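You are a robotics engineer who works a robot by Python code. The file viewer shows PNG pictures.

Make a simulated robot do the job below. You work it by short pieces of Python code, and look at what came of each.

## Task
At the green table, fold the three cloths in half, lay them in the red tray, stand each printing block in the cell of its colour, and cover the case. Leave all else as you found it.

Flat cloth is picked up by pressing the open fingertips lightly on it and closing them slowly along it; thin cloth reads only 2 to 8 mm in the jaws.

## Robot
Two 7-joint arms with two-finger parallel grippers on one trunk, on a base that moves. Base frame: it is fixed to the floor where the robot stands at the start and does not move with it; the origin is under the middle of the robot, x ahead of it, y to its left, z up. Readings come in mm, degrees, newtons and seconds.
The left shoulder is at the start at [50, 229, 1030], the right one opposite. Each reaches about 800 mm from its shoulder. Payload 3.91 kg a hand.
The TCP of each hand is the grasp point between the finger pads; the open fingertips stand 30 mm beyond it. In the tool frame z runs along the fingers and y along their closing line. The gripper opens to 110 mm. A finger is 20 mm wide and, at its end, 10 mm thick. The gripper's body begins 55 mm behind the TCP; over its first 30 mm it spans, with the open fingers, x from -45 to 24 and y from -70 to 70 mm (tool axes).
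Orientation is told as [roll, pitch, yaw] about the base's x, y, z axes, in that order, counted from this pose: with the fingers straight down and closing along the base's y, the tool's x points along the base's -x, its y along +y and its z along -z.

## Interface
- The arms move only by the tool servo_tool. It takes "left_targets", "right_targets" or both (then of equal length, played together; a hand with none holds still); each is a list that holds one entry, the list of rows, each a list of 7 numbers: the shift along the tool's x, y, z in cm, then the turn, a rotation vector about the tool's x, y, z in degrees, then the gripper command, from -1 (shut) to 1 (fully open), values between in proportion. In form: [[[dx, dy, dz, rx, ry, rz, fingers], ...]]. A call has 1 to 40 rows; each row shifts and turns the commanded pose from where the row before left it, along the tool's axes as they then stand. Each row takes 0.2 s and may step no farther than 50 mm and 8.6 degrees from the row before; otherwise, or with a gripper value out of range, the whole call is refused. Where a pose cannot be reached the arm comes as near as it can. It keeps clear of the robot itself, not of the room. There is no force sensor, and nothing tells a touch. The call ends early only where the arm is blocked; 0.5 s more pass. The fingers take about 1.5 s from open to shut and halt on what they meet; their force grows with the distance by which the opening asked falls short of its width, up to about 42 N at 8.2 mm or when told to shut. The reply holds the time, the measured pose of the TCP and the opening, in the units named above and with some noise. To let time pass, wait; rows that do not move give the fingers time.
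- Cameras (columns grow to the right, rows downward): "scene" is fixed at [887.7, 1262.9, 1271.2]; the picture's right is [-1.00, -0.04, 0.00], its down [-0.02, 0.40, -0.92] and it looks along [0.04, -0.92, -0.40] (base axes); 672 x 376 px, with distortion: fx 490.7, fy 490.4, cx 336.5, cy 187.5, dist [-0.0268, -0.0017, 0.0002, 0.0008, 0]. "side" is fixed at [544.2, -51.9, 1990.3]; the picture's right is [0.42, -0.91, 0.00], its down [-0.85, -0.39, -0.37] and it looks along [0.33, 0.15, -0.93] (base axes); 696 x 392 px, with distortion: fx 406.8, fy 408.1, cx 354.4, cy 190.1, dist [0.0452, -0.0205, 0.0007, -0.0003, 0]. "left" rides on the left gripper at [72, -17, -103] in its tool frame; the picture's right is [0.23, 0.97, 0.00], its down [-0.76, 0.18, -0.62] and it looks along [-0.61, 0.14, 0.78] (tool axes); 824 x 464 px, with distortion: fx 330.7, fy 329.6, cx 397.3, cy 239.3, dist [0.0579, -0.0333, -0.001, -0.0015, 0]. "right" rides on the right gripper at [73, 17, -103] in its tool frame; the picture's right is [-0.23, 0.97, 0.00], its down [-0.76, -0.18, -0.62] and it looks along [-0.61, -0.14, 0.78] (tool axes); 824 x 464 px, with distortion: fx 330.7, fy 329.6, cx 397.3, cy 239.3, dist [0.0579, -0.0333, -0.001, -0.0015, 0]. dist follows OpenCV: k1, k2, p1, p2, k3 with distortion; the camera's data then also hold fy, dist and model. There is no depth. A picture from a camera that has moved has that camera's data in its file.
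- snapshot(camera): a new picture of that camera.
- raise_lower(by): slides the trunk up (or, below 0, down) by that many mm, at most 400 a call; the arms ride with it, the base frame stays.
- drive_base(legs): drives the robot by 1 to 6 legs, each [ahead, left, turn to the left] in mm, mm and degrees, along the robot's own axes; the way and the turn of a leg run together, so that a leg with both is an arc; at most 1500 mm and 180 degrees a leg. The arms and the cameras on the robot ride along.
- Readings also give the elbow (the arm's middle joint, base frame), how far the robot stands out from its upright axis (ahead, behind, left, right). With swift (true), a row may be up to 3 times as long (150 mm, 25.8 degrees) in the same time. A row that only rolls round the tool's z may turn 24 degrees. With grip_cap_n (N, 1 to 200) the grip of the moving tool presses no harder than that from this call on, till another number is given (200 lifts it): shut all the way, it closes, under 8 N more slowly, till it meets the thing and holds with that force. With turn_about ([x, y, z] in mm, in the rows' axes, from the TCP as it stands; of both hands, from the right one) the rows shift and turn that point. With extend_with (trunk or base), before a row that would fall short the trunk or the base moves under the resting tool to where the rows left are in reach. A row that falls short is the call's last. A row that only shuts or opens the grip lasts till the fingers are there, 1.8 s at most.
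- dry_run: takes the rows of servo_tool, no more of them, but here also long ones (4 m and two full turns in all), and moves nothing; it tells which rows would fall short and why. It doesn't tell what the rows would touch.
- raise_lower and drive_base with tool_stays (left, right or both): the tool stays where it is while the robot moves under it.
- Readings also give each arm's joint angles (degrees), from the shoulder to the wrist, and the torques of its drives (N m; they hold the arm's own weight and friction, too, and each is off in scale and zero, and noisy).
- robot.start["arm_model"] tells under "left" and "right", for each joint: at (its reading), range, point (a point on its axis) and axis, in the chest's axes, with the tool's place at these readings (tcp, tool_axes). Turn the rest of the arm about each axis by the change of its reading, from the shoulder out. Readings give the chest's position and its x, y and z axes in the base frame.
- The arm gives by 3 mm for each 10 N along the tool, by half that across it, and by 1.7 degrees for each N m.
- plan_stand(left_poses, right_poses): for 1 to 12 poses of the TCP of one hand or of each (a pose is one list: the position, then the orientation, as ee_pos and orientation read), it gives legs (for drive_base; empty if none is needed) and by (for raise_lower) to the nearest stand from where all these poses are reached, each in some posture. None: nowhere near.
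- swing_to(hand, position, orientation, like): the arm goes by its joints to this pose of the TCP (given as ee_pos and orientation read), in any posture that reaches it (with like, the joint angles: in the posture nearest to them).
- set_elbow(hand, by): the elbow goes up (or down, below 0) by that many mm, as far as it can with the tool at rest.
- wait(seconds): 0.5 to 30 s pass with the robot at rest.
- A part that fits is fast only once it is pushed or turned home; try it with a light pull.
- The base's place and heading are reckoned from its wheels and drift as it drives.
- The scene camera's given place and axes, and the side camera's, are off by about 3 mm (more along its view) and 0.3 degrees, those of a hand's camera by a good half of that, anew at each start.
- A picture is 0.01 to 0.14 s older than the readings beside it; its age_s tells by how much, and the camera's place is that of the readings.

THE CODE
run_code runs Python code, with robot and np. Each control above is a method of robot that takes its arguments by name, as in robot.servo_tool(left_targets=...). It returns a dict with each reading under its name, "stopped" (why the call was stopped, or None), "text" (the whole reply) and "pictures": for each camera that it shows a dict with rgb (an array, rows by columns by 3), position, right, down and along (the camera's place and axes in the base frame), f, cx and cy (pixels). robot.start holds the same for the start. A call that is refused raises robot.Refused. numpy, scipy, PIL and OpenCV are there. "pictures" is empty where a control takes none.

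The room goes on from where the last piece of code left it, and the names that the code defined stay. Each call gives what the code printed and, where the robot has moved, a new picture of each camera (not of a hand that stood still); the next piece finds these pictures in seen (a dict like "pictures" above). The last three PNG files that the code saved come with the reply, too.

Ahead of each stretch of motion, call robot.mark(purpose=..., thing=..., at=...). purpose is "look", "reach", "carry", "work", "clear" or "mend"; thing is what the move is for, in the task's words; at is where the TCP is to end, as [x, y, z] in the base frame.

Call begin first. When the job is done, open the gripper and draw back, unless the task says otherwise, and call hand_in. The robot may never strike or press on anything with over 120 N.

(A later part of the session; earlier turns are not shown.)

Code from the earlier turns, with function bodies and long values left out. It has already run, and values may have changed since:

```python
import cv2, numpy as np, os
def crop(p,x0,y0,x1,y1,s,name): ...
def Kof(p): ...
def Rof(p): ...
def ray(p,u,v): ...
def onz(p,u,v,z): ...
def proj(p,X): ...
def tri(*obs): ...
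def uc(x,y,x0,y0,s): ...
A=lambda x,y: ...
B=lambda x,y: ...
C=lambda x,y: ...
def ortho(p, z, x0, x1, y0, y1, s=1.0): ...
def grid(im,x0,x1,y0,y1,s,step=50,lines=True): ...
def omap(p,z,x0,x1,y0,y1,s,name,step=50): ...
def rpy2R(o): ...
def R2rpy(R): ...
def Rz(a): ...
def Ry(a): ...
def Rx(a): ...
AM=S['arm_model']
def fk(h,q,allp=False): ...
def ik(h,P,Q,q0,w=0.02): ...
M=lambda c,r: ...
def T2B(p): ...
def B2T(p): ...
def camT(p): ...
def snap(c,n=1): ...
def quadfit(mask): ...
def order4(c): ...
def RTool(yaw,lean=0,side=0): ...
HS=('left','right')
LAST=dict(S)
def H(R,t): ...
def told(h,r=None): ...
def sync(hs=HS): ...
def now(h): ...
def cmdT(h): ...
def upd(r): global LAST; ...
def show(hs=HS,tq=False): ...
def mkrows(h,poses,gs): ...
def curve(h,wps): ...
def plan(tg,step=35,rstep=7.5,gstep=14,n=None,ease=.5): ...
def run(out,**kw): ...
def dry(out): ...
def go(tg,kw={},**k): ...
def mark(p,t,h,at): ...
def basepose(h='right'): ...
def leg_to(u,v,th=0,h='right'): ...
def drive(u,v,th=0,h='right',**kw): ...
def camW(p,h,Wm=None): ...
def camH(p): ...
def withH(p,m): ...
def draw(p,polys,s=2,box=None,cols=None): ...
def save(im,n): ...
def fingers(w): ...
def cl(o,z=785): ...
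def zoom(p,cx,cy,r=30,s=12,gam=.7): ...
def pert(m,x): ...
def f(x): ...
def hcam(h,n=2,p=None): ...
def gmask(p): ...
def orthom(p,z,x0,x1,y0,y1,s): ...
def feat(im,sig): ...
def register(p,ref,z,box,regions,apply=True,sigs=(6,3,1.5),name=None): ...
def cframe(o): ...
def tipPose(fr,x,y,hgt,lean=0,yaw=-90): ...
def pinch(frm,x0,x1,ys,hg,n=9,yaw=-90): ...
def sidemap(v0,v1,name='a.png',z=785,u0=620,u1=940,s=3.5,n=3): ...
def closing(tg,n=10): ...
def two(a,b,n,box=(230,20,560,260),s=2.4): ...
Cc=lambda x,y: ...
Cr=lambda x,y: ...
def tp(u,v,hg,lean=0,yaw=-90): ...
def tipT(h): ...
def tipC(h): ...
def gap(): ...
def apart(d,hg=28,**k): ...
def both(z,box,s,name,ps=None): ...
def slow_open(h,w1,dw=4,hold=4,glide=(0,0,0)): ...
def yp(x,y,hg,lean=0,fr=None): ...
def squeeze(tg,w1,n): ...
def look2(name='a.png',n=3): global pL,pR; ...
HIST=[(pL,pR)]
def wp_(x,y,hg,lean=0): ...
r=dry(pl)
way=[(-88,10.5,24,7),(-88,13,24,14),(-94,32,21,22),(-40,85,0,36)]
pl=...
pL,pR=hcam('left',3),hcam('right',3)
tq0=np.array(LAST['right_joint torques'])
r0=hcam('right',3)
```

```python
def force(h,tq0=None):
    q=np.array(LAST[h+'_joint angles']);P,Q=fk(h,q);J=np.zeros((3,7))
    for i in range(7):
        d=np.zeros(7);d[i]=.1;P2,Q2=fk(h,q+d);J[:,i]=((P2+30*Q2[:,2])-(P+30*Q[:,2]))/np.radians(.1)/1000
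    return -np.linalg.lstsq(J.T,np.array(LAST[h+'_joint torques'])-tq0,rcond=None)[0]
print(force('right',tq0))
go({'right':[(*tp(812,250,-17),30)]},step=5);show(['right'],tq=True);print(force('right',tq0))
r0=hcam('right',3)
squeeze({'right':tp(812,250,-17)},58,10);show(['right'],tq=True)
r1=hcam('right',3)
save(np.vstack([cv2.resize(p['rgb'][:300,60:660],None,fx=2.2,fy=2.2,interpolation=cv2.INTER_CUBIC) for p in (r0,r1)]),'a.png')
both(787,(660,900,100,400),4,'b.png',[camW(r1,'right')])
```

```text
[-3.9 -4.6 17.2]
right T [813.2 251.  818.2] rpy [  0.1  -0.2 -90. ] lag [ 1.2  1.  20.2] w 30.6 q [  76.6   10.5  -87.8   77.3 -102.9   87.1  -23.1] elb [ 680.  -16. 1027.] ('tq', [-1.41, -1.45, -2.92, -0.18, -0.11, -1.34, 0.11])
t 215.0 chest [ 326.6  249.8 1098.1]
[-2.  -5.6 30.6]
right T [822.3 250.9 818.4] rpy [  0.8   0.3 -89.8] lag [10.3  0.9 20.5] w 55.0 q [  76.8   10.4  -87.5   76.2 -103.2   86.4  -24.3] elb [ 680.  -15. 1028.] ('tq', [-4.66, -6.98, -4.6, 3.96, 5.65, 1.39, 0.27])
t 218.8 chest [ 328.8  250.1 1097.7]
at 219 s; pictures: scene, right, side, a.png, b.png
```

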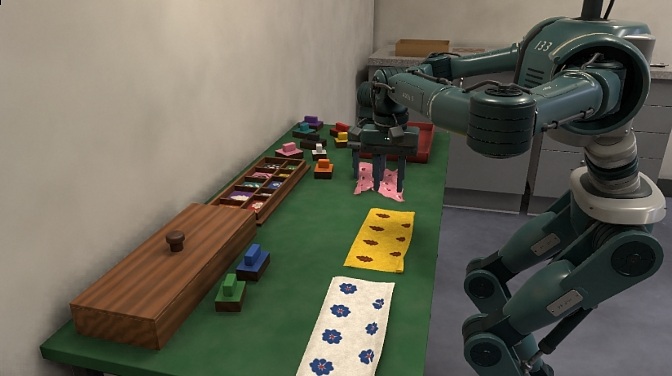

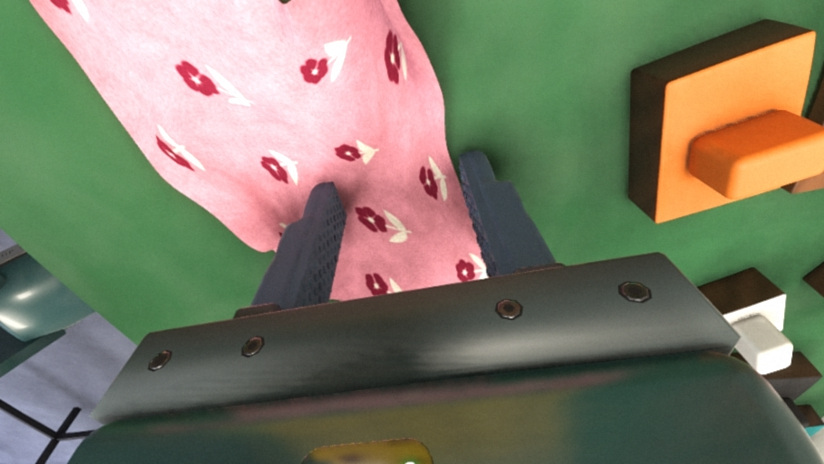

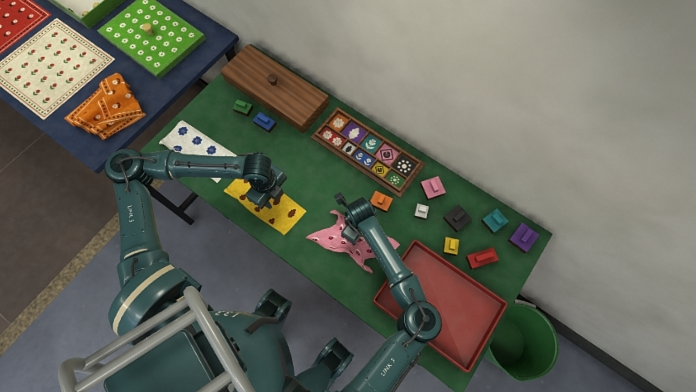

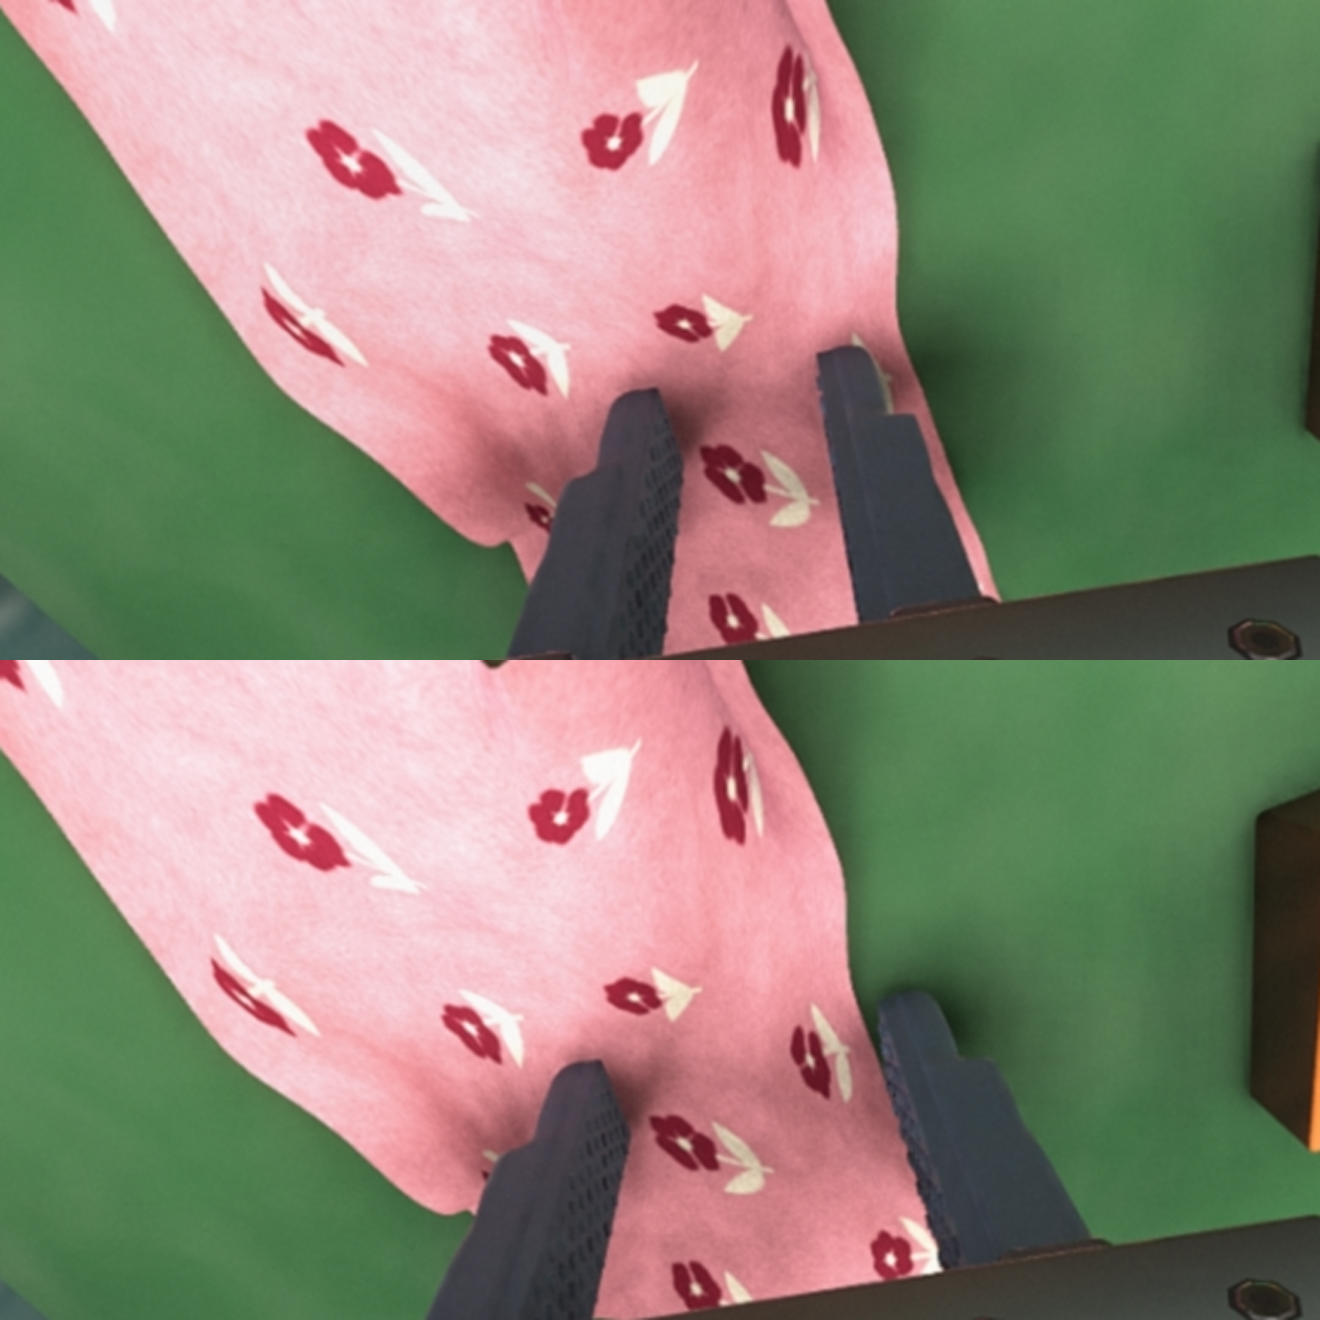

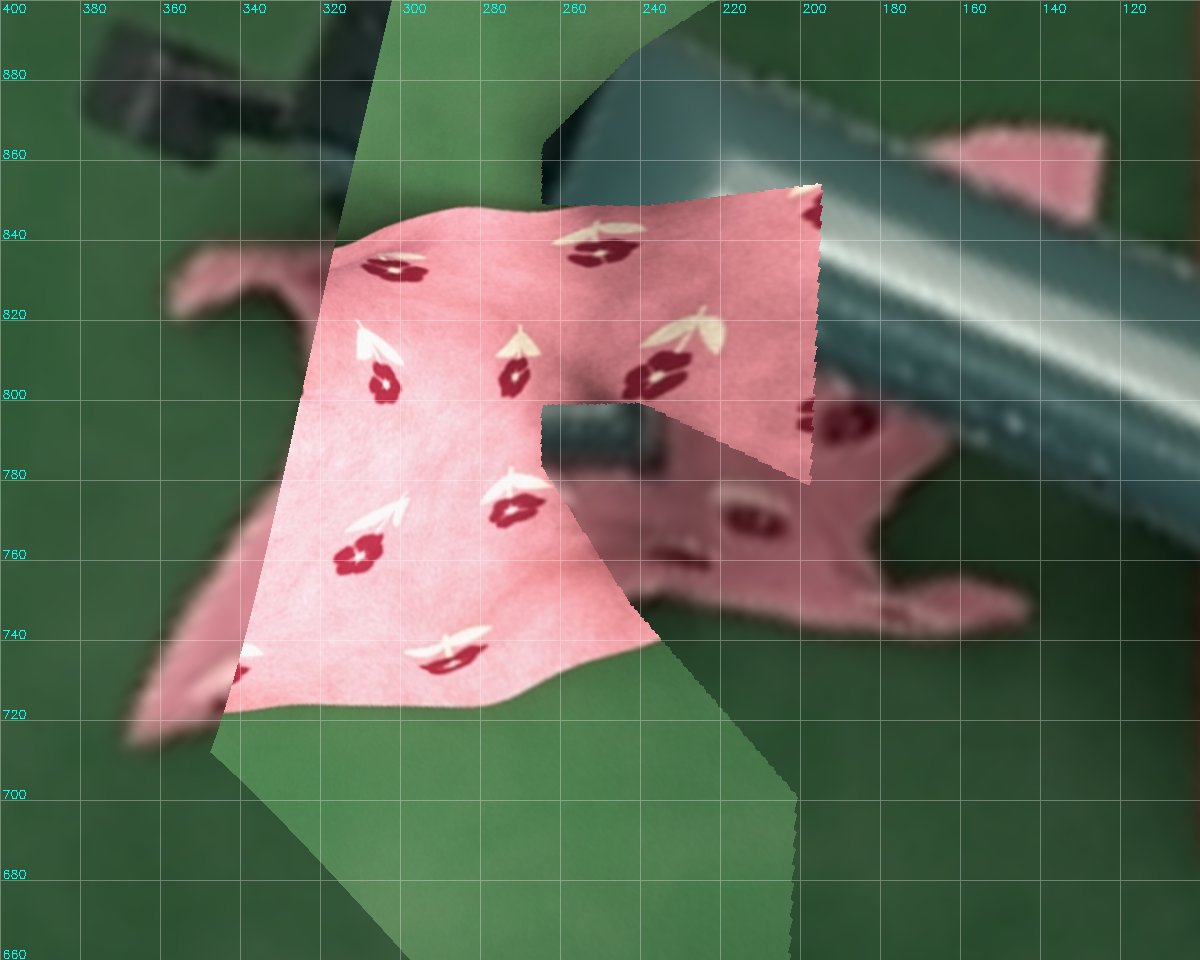

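```python
go({'right':[(*tp(820,250,0),55),(*tp(818,248,25),60)]},step=12);show()
for h in HS: print(h,AM[h]['range'])
```

```text
left T [734.3 498.3 900. ] rpy [  0.    0.1 -88.2] lag [0.1 0.9 0.3] w 36.1 q [ 87.8  60.4 -88.9 115.9  88.6 -89.9 -31.9] elb [ 551.  736. 1092.] 
right T [818.  248.8 840.3] rpy [ -0.2   0.1 -89.9] lag [-0.   0.8  0.3] w 60.0 q [  78.8   11.1  -86.4   77.9 -100.8   89.   -23.5] elb [ 681.  -18. 1039.] 
t 220.5 chest [ 329.2  250.2 1097.7]
left [[-66.0, 170.0], [-23.0, 147.0], [-147.0, 147.0], [2.0, 144.0], [-164.0, 164.0], [-115.0, 115.0], [-172.0, 172.0]]
right [[-66.0, 170.0], [-23.0, 147.0], [-147.0, 147.0], [2.0, 144.0], [-164.0, 164.0], [-115.0, 115.0], [-172.0, 172.0]]
at 221 s; pictures: scene, right, side
```

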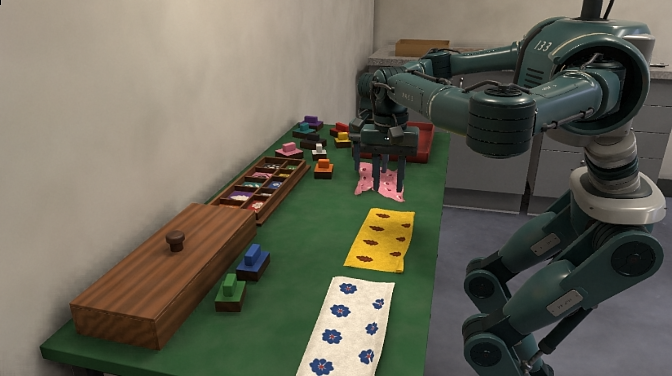

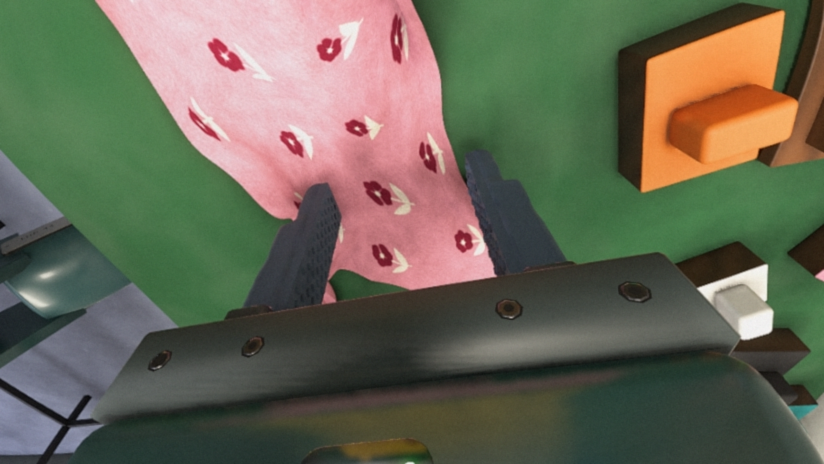

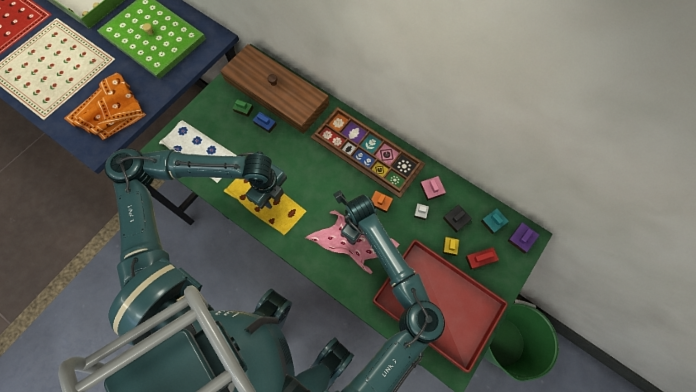

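```python
def pin(u,v,hg,lean,yaw):
    """pose for the contact edge of the fingertips at (u,v); lean about the closing line; yaw about 0 or -180"""
    a=yaw if abs(yaw)<90 else yaw+180;base=0 if abs(yaw)<90 else -180
    R=Rz(a)@RTool(base,lean);d=Rz(a)@np.array([1.,0,0]);s=np.clip(lean/8,-1,1)
    p=np.array([u,v,785+hg+10*abs(np.sin(np.radians(lean)))])+d*9*s
    return p-30*R[:,2],R
mark('mend','pink cloth','right',pin(840,243,0,-14,-174)[0])
pl=plan({'right':[(*tp(835,235,60,-7,-130),75),(*pin(840,243,30,-14,-174),85)],'left':[(*tp(720,400,80,7,-45),65),(*pin(744,250,30,14,11),92)]},step=35)
r=dry(pl)
```

```text
15 rows: every row is in reach
at 221 s; pictures: scene, side
```

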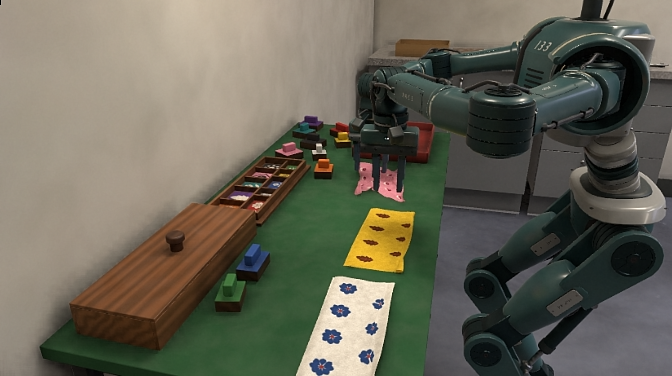

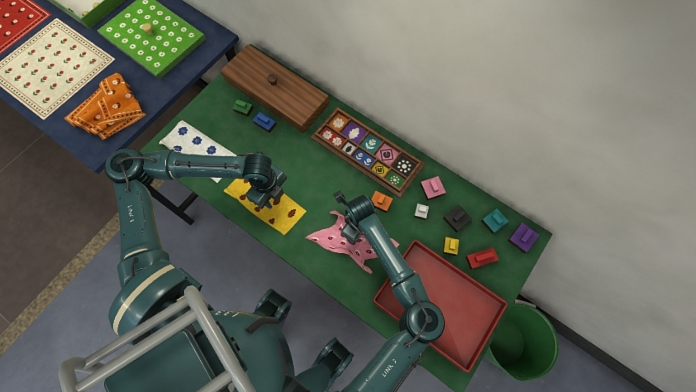

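```python
run(pl);show(tq=True);TQ0={h:np.array(LAST[h+'_joint torques']) for h in HS}
look2()
def tips(h):
    m=now(h);w=LAST[h+'_width'];out=[]
    for s in(-1,1):
        out.append(np.array([m[:3,3]+30*m[:3,2]+s*(w/2+a)*m[:3,1]+b*m[:3,0] for a,b in((0,-10),(0,10),(9,10),(9,-10))]))
    return out
def pmap(name='b.png',box=(630,920,90,410),s=4,z=787,order=('left','right'),side=True):
    ps={'left':camW(pL,'left'),'right':camW(pR,'right')};base=ortho(camT(snap('side',3)),z,*box,s)
    for h in order:
        I,m=orthom(ps[h],z,*box,s);base[m]=I[m]
    im=np.ascontiguousarray(grid(base,*box,s,20))
    for h in HS:
        for q in tips(h): cv2.polylines(im,[np.int32(np.stack([(box[3]-q[:,1])*s,(box[1]-q[:,0])*s],1))],True,(0,255,255) if h=='left' else (255,255,0),1)
    save(im,name);return im
pmap();crop(snap('scene',6),300,90,450,230,7,'c.png')
```

```text
left T [745.7 251.6 846.7] rpy [ -0.1 -13.8  10.9] lag [0.  1.2 0.2] w 92.0 q [ 79.3  16.3 -90.1 104.4  65.6 -91.9  99.7] elb [ 676.  543. 1037.] ('tq', [13.55, -0.26, 5.38, 1.38, -0.24, -0.22, 0.27])
right T [838.4 243.1 847.1] rpy [  -0.2  -14.  -173.8] lag [0.2 0.3 0.6] w 84.9 q [ 79.1   3.5 -82.4  56.4 -92.6  99.2  46.9] elb [ 685.   22. 1037.] ('tq', [12.61, -0.99, 4.49, 0.87, 0.3, 0.33, 0.04])
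t 224.8 chest [ 329.3  250.4 1093.5]
at 225 s; pictures: scene, right, left, side, a.png, b.png, c.png
```

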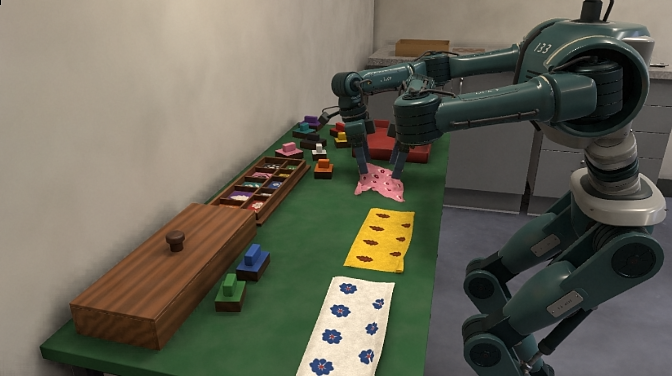

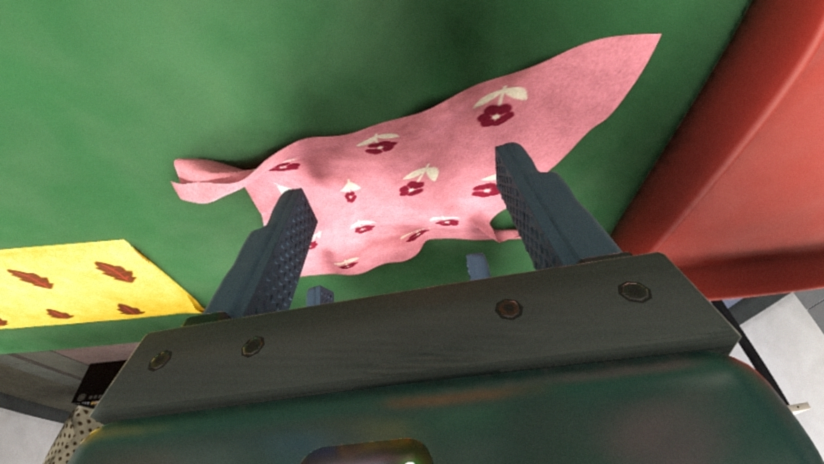

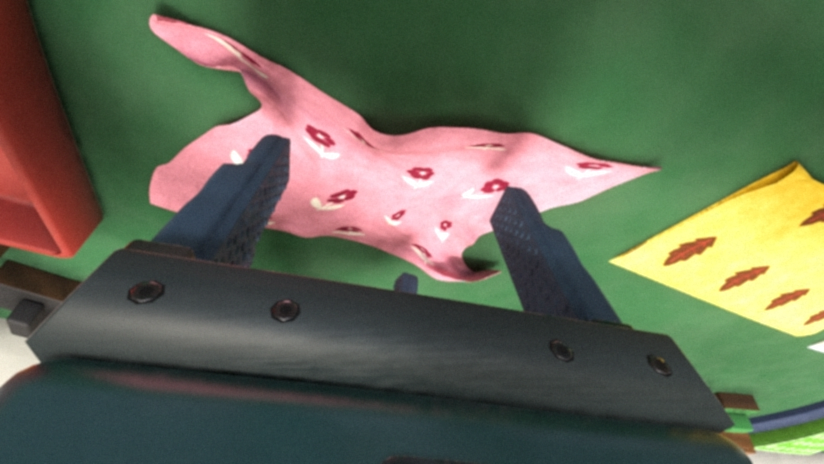

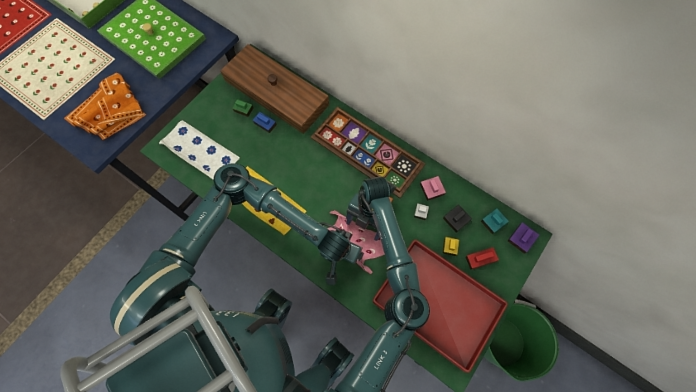

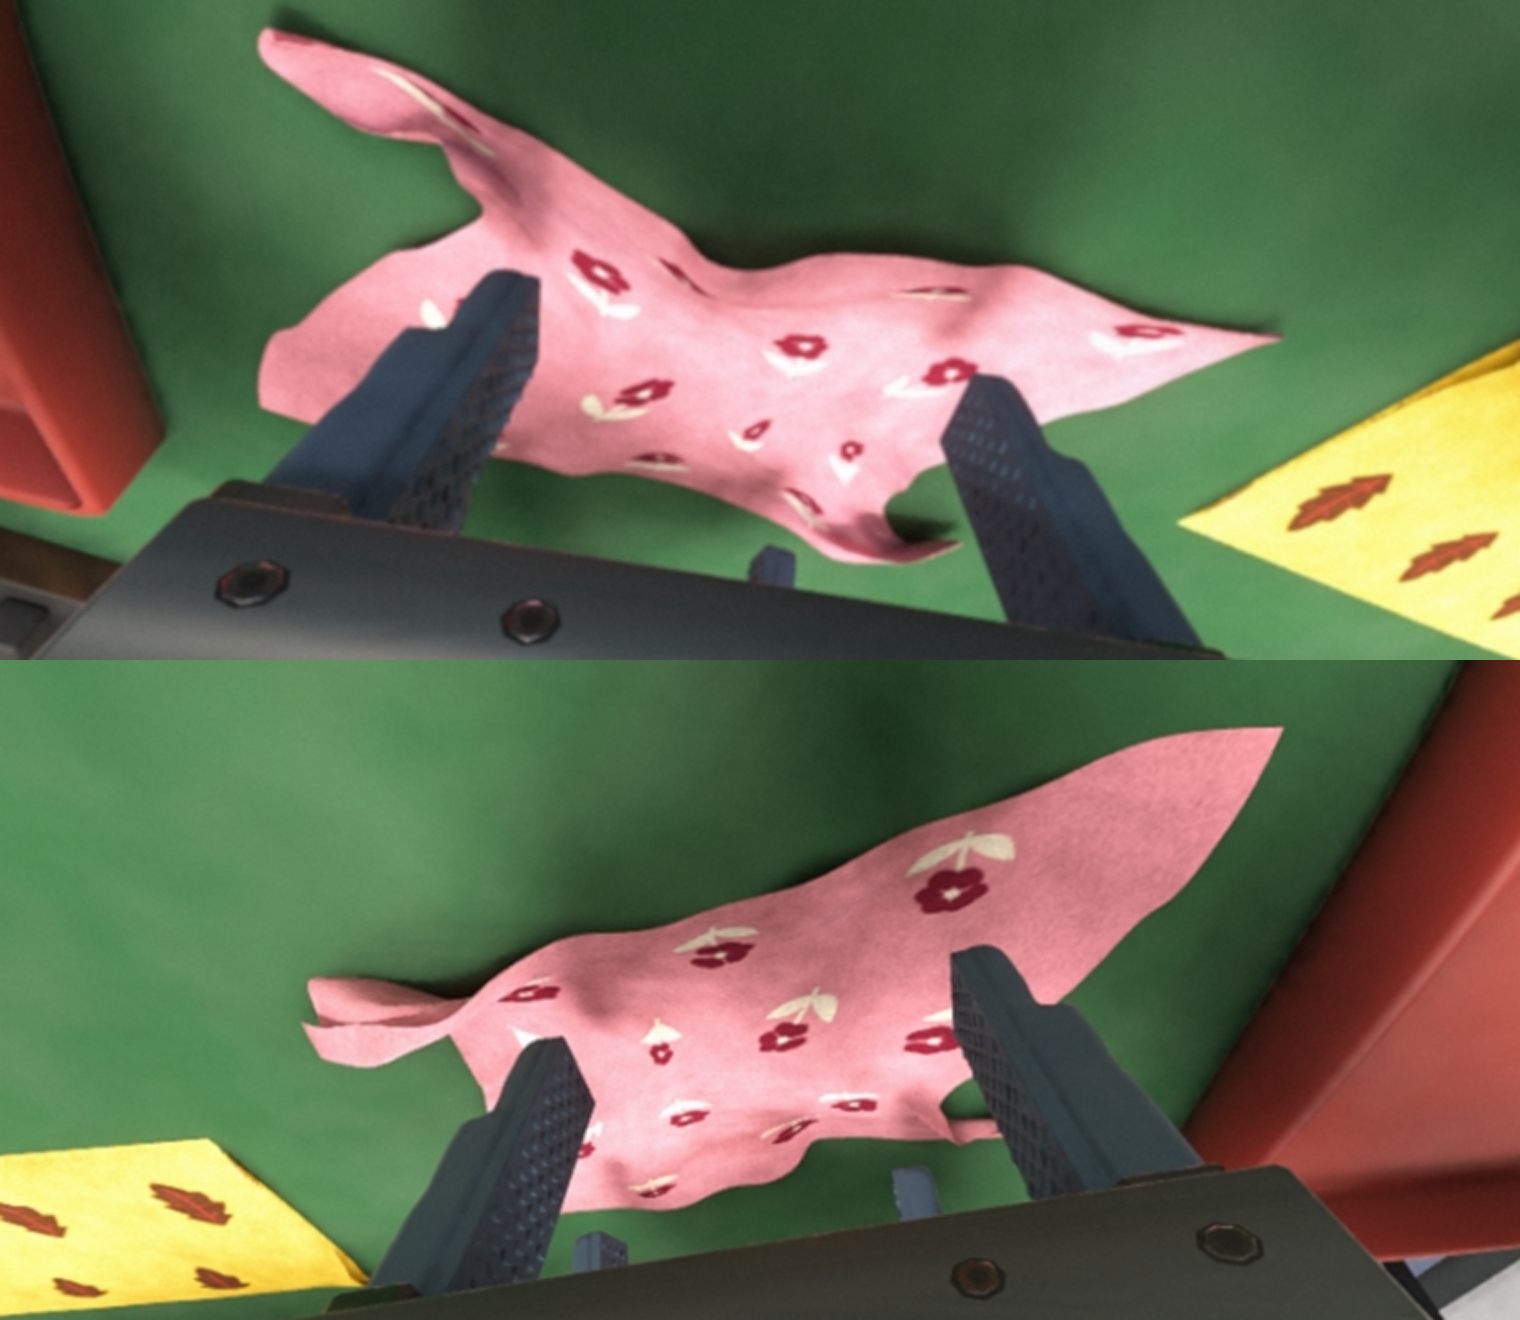

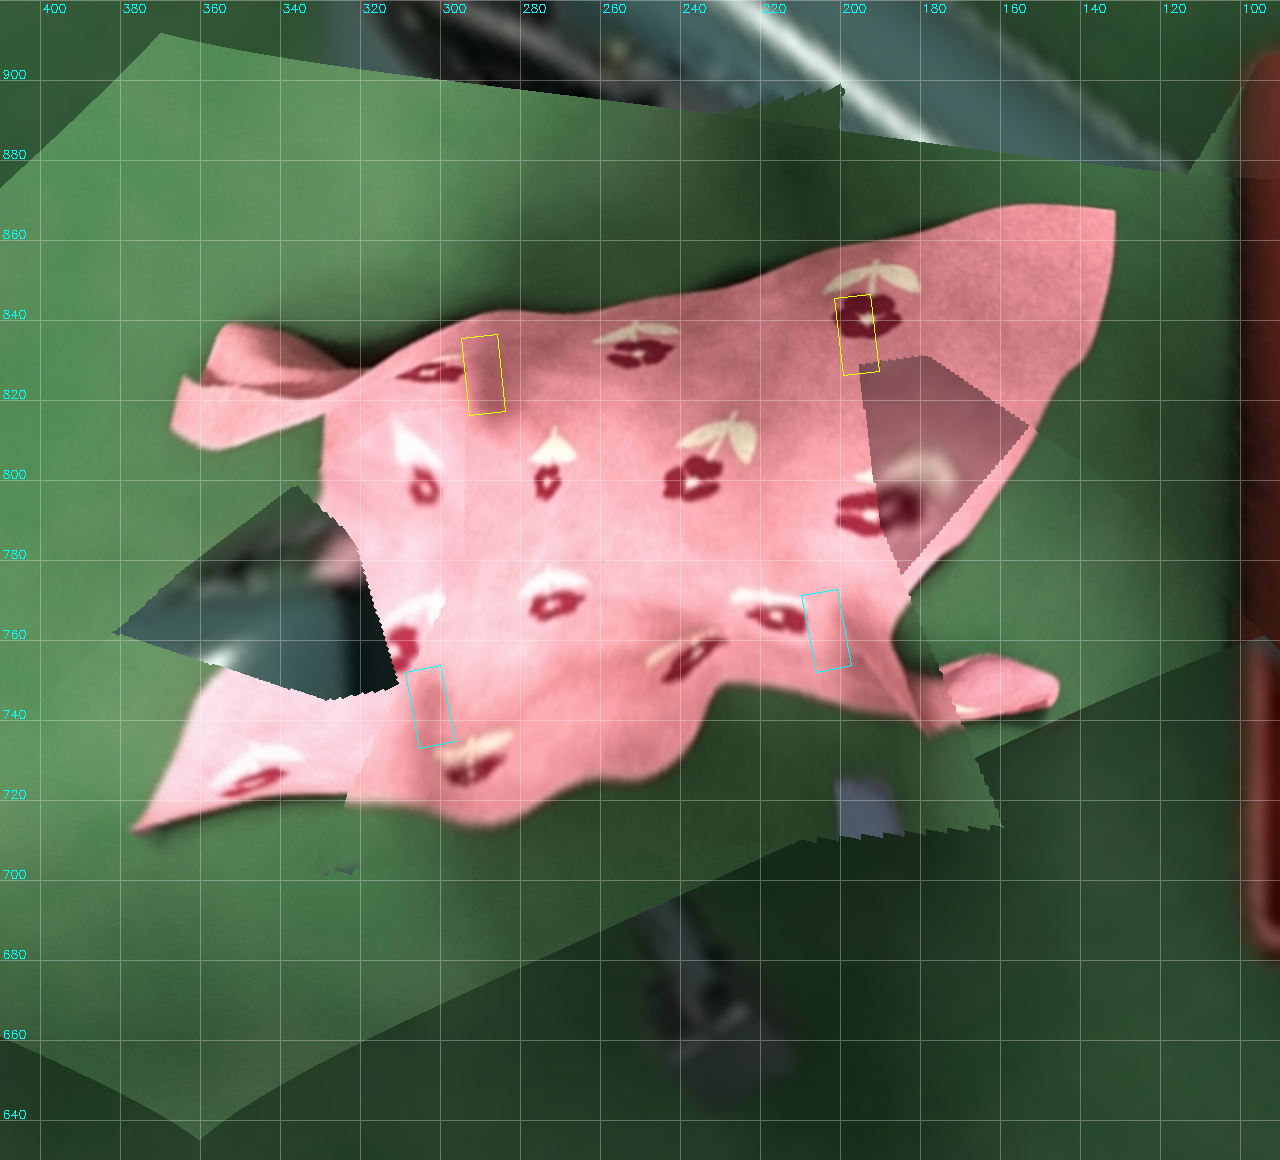

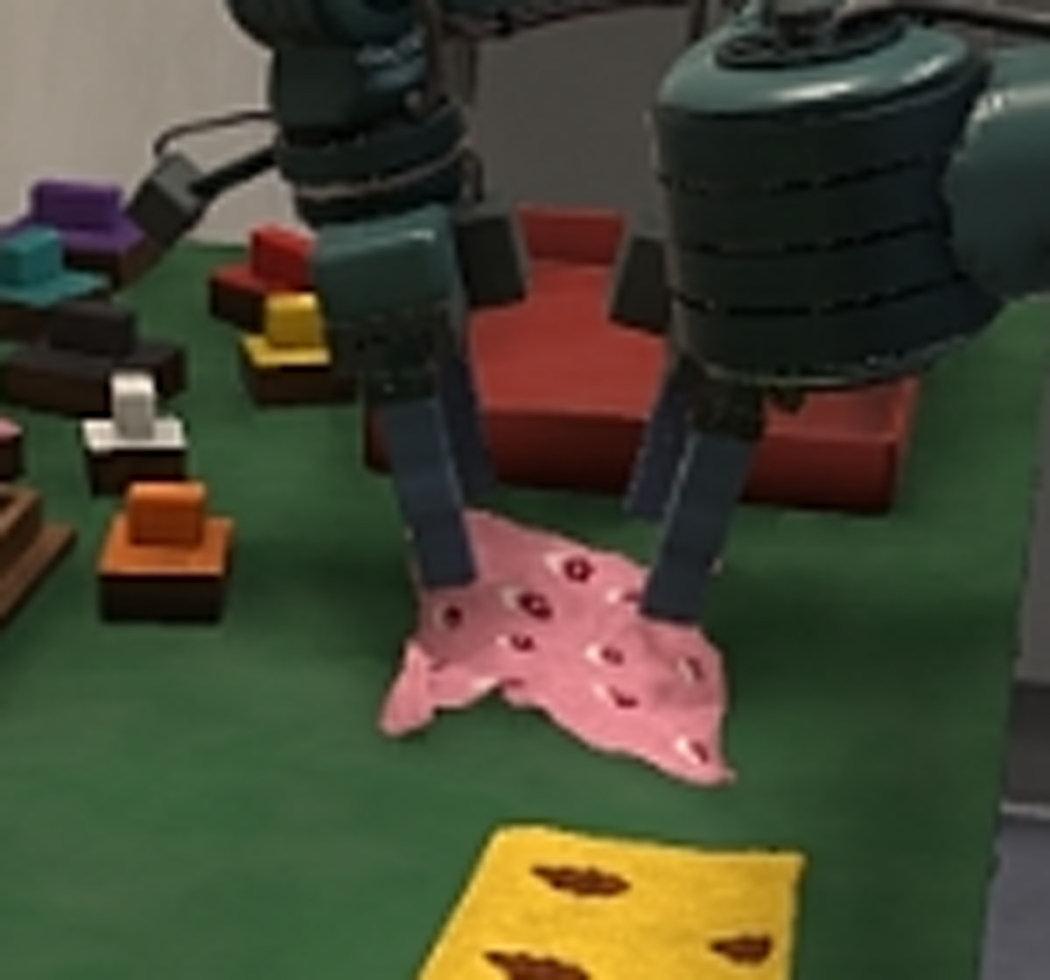

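```python
lW,rW=camW(pL,'left'),camW(pR,'right')
for a,b in (((597,272),(853,445)),((799,347),(685,458)),((643,392),(782,378)),((755,432),(661,394)),((657,462),(719,295))):
    print(tri((lW,*uc(*a,20,0,2)),(rW,*uc(*b,20,0,2))))
go({'right':[(*pin(839,242,10,-14,-174),85)],'left':[(*pin(744,250,10,14,11),92)]},step=12)
go({'right':[(*pin(839,242,-1.5,-14,-174),85)],'left':[(*pin(744,250,-1.5,14,11),92)]},step=5);show();print([force(h,TQ0[h]) for h in HS])
look2();m0=pmap(s=2.5)
go({'right':[(*pin(851,242,-1.5,-14,-175),85)],'left':[(*pin(720,250,-1.5,14,9),92)]},step=3);show();print([force(h,TQ0[h]) for h in HS])
look2();m1=pmap(s=2.5);save(np.hstack([m0,m1]),'b.png')
```

```text
(array([767.2, 215.6, 788.4]), [0.7, 0.7])
(array([768.2, 271.3, 786.1]), [1.0, 1.0])
(array([801.6, 236.7, 788.6]), [0.3, 0.3])
(array([801.7, 272.4, 789.4]), [0.2, 0.2])
(array([832.1, 250.2, 787.7]), [0.4, 0.4])
left T [745.9 251.2 819.3] rpy [  0.  -14.   10.9] lag [0.2 0.9 4.3] w 92.0 q [ 76.5  16.  -92.1 102.9  62.2 -89.5  99.5] elb [ 673.  541. 1022.] 
right T [837.3 243.3 819.6] rpy [   0.2  -13.8 -173.9] lag [0.  1.4 4.6] w 85.1 q [ 76.8   2.8 -83.9  54.7 -94.2  96.7  45.8] elb [ 682.   26. 1025.] 
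t 226.5 chest [ 328.2  250.5 1094. ]
[array([-0.1,  4.3,  9.9]), array([-0.4, -2.9,  8.9])]
left T [724.1 251.  819.2] rpy [  0.  -14.7   8.9] lag [2.4 0.8 4.2] w 92.0 q [ 76.   16.4 -92.7 107.6  60.8 -90.7 101.7] elb [ 671.  544. 1019.] 
right T [846.8 244.7 819.9] rpy [   0.3  -14.6 -174.8] lag [-2.5  2.8  4.9] w 84.9 q [ 77.3   0.4 -83.8  49.  -93.7  97.1  43.4] elb [ 683.   39. 1027.] 
t 228.7 chest [ 328.   250.4 1093.6]
[array([4.8, 2.5, 9.7]), array([-8.6, -1.1, 10.4])]
at 229 s; pictures: scene, right, left, side, a.png, b.png
```

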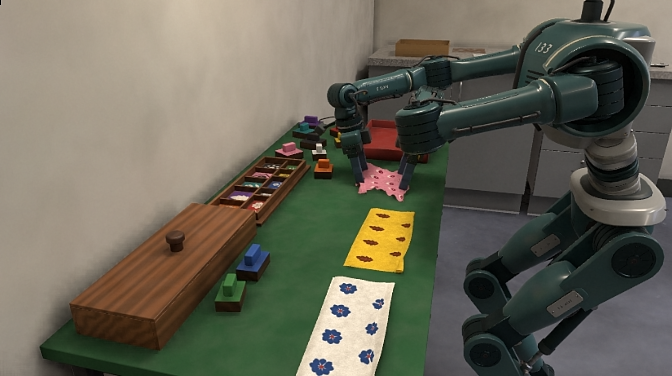

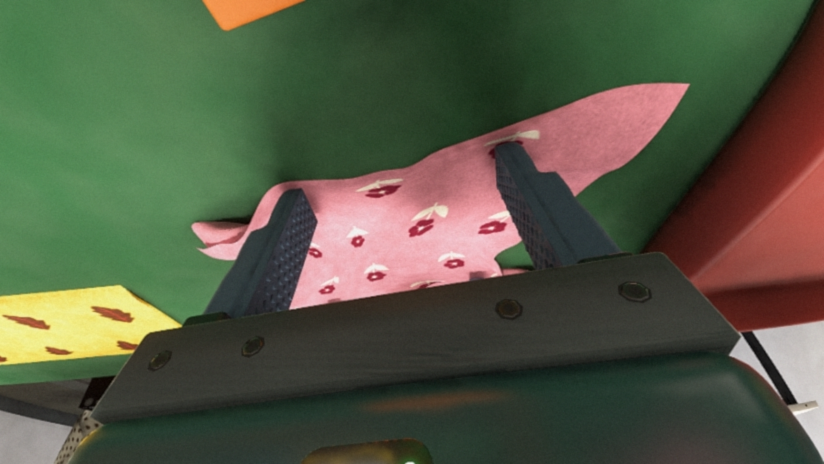

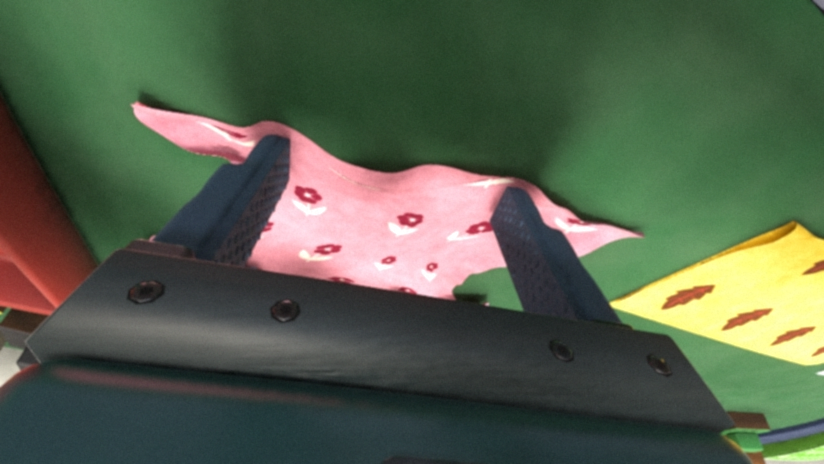

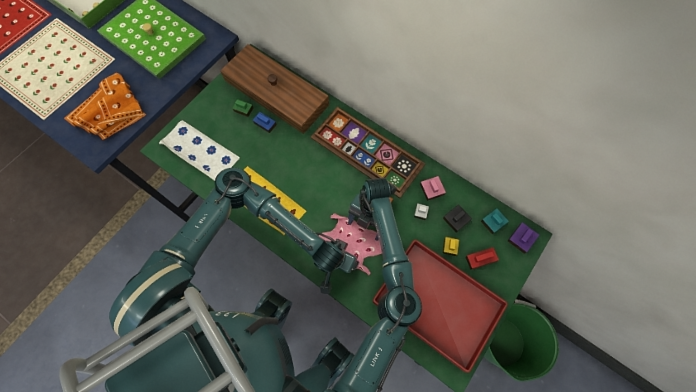

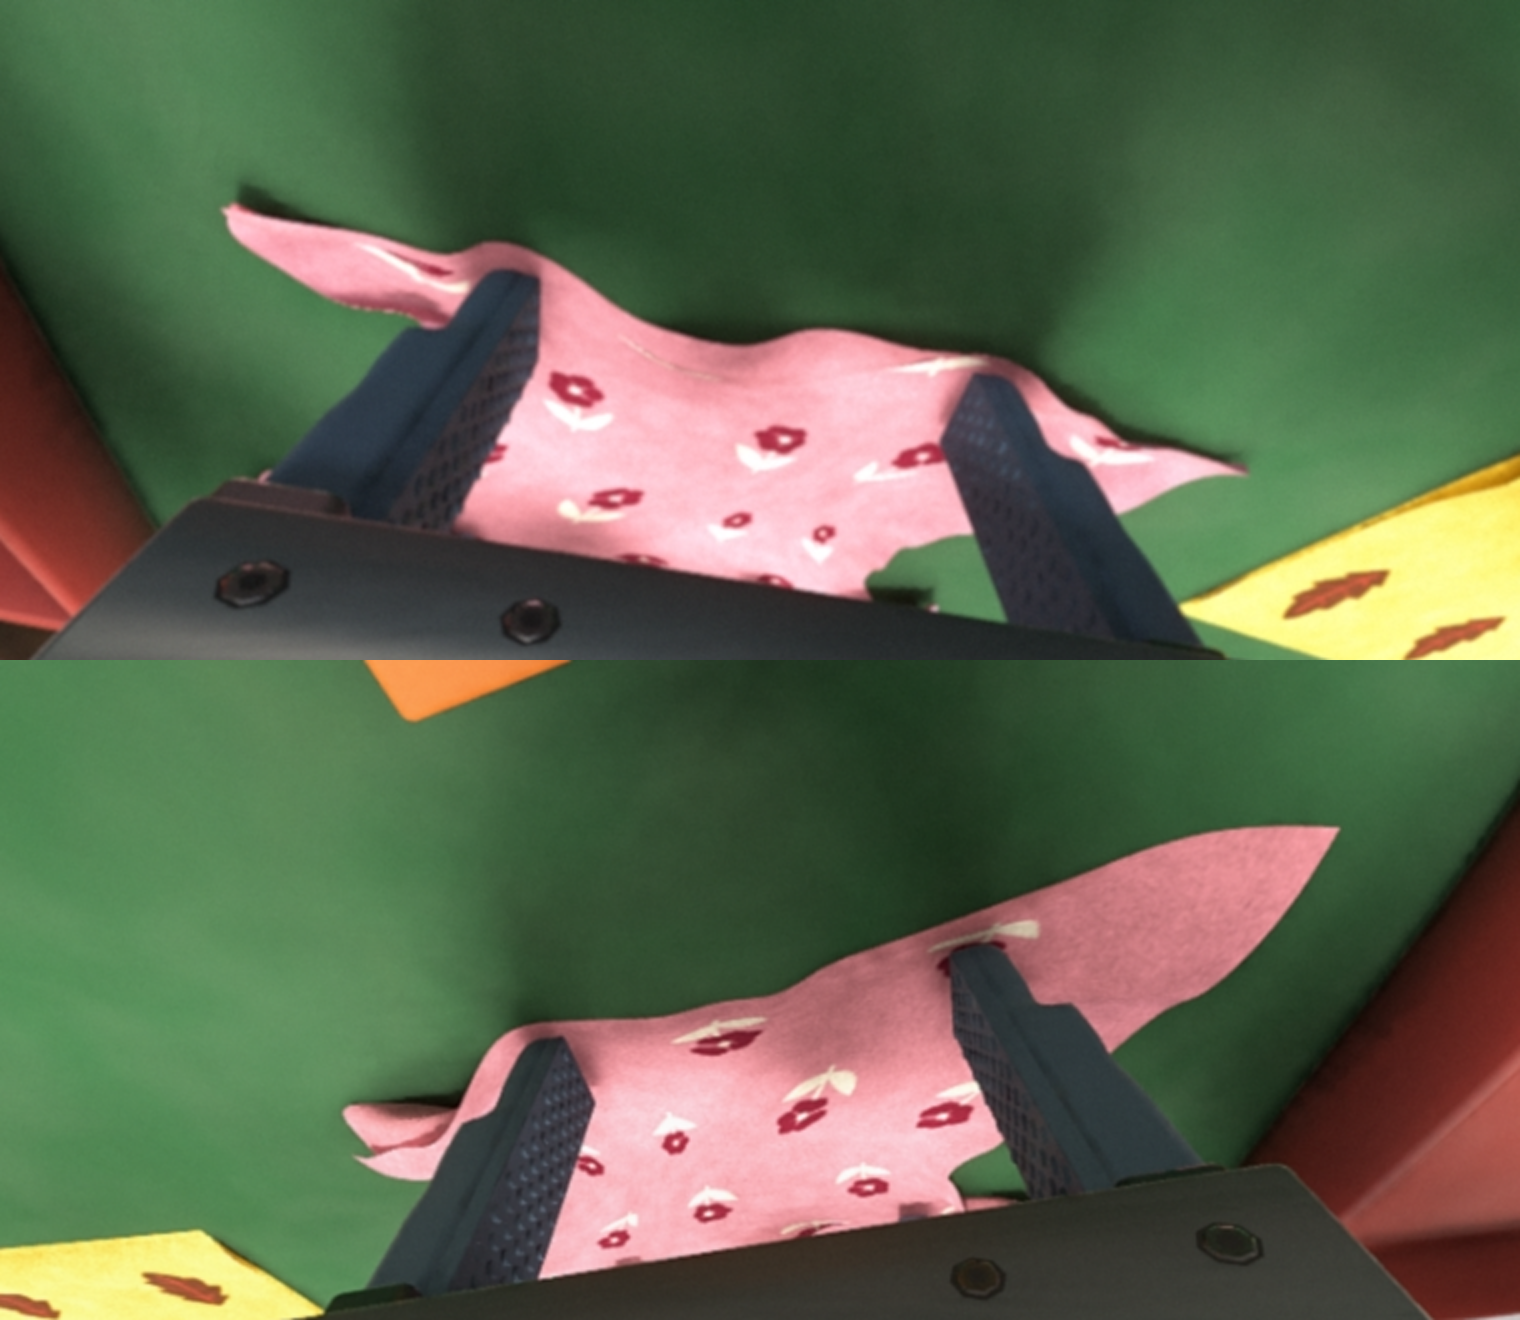

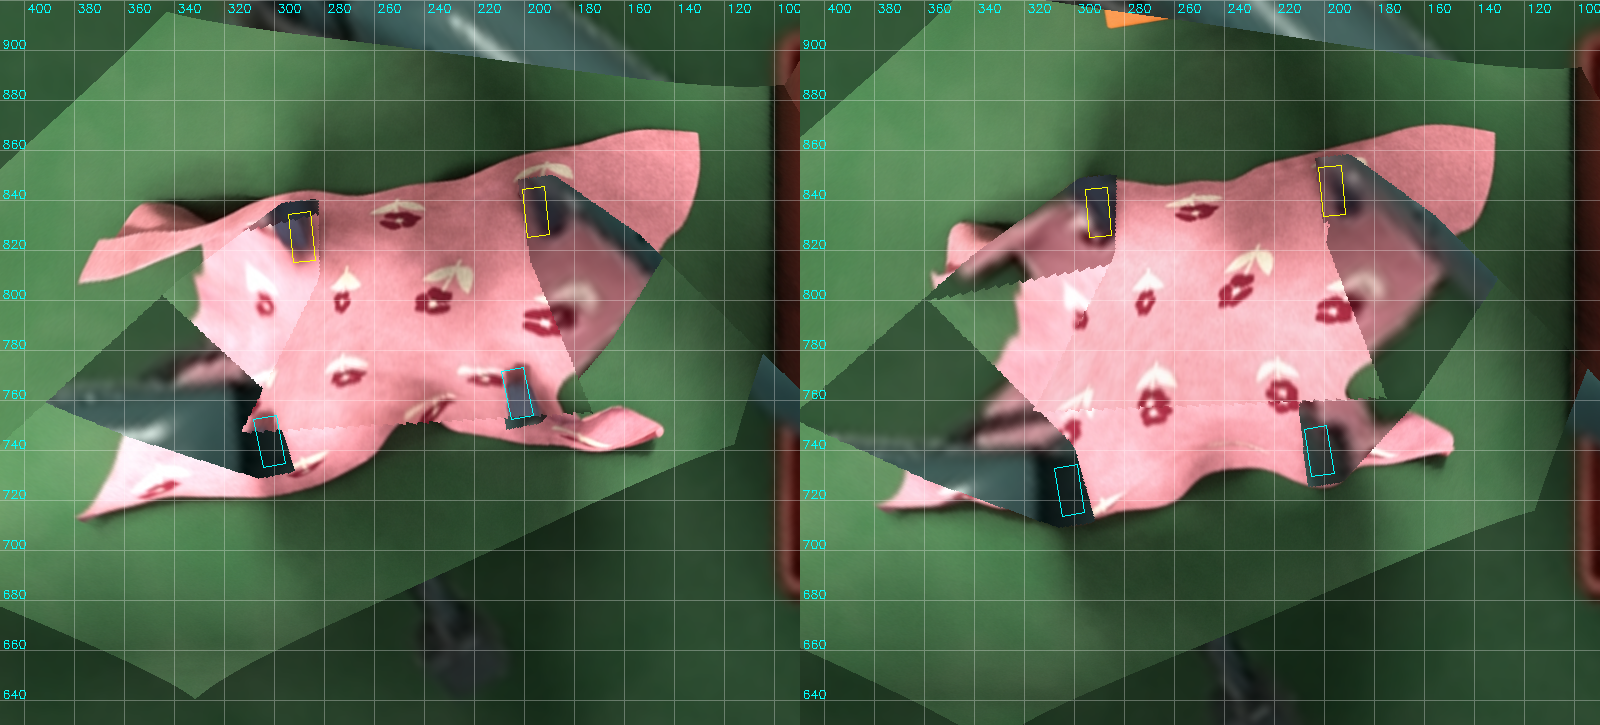

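```python
go({'right':[(*pin(863,242,-2.5,-14,-176),85)],'left':[(*pin(692,250,-2.5,14,7),92)]},step=3);show();print([force(h,TQ0[h]) for h in HS])
look2();m2=pmap(s=2.5);save(np.hstack([m1,m2]),'b.png')
```

```text
left T [696.8 250.9 818.9] rpy [  0.  -15.    7.1] lag [3.1 0.6 4.9] w 92.0 q [ 75.9  16.6 -94.3 112.9  59.9 -91.6 105.1] elb [ 671.  544. 1019.] 
right T [858.1 244.8 819.8] rpy [   0.2  -14.7 -175.9] lag [-3.1  2.9  5.8] w 84.9 q [ 77.7  -2.1 -83.8  42.8 -93.7  96.9  40.8] elb [ 682.   52. 1031.] 
t 231.3 chest [ 327.7  250.4 1094.4]
[array([ 9.5,  2. , 10. ]), array([-10.6,  -1.3,  11.6])]
at 232 s; pictures: scene, right, left, side, a.png, b.png
```

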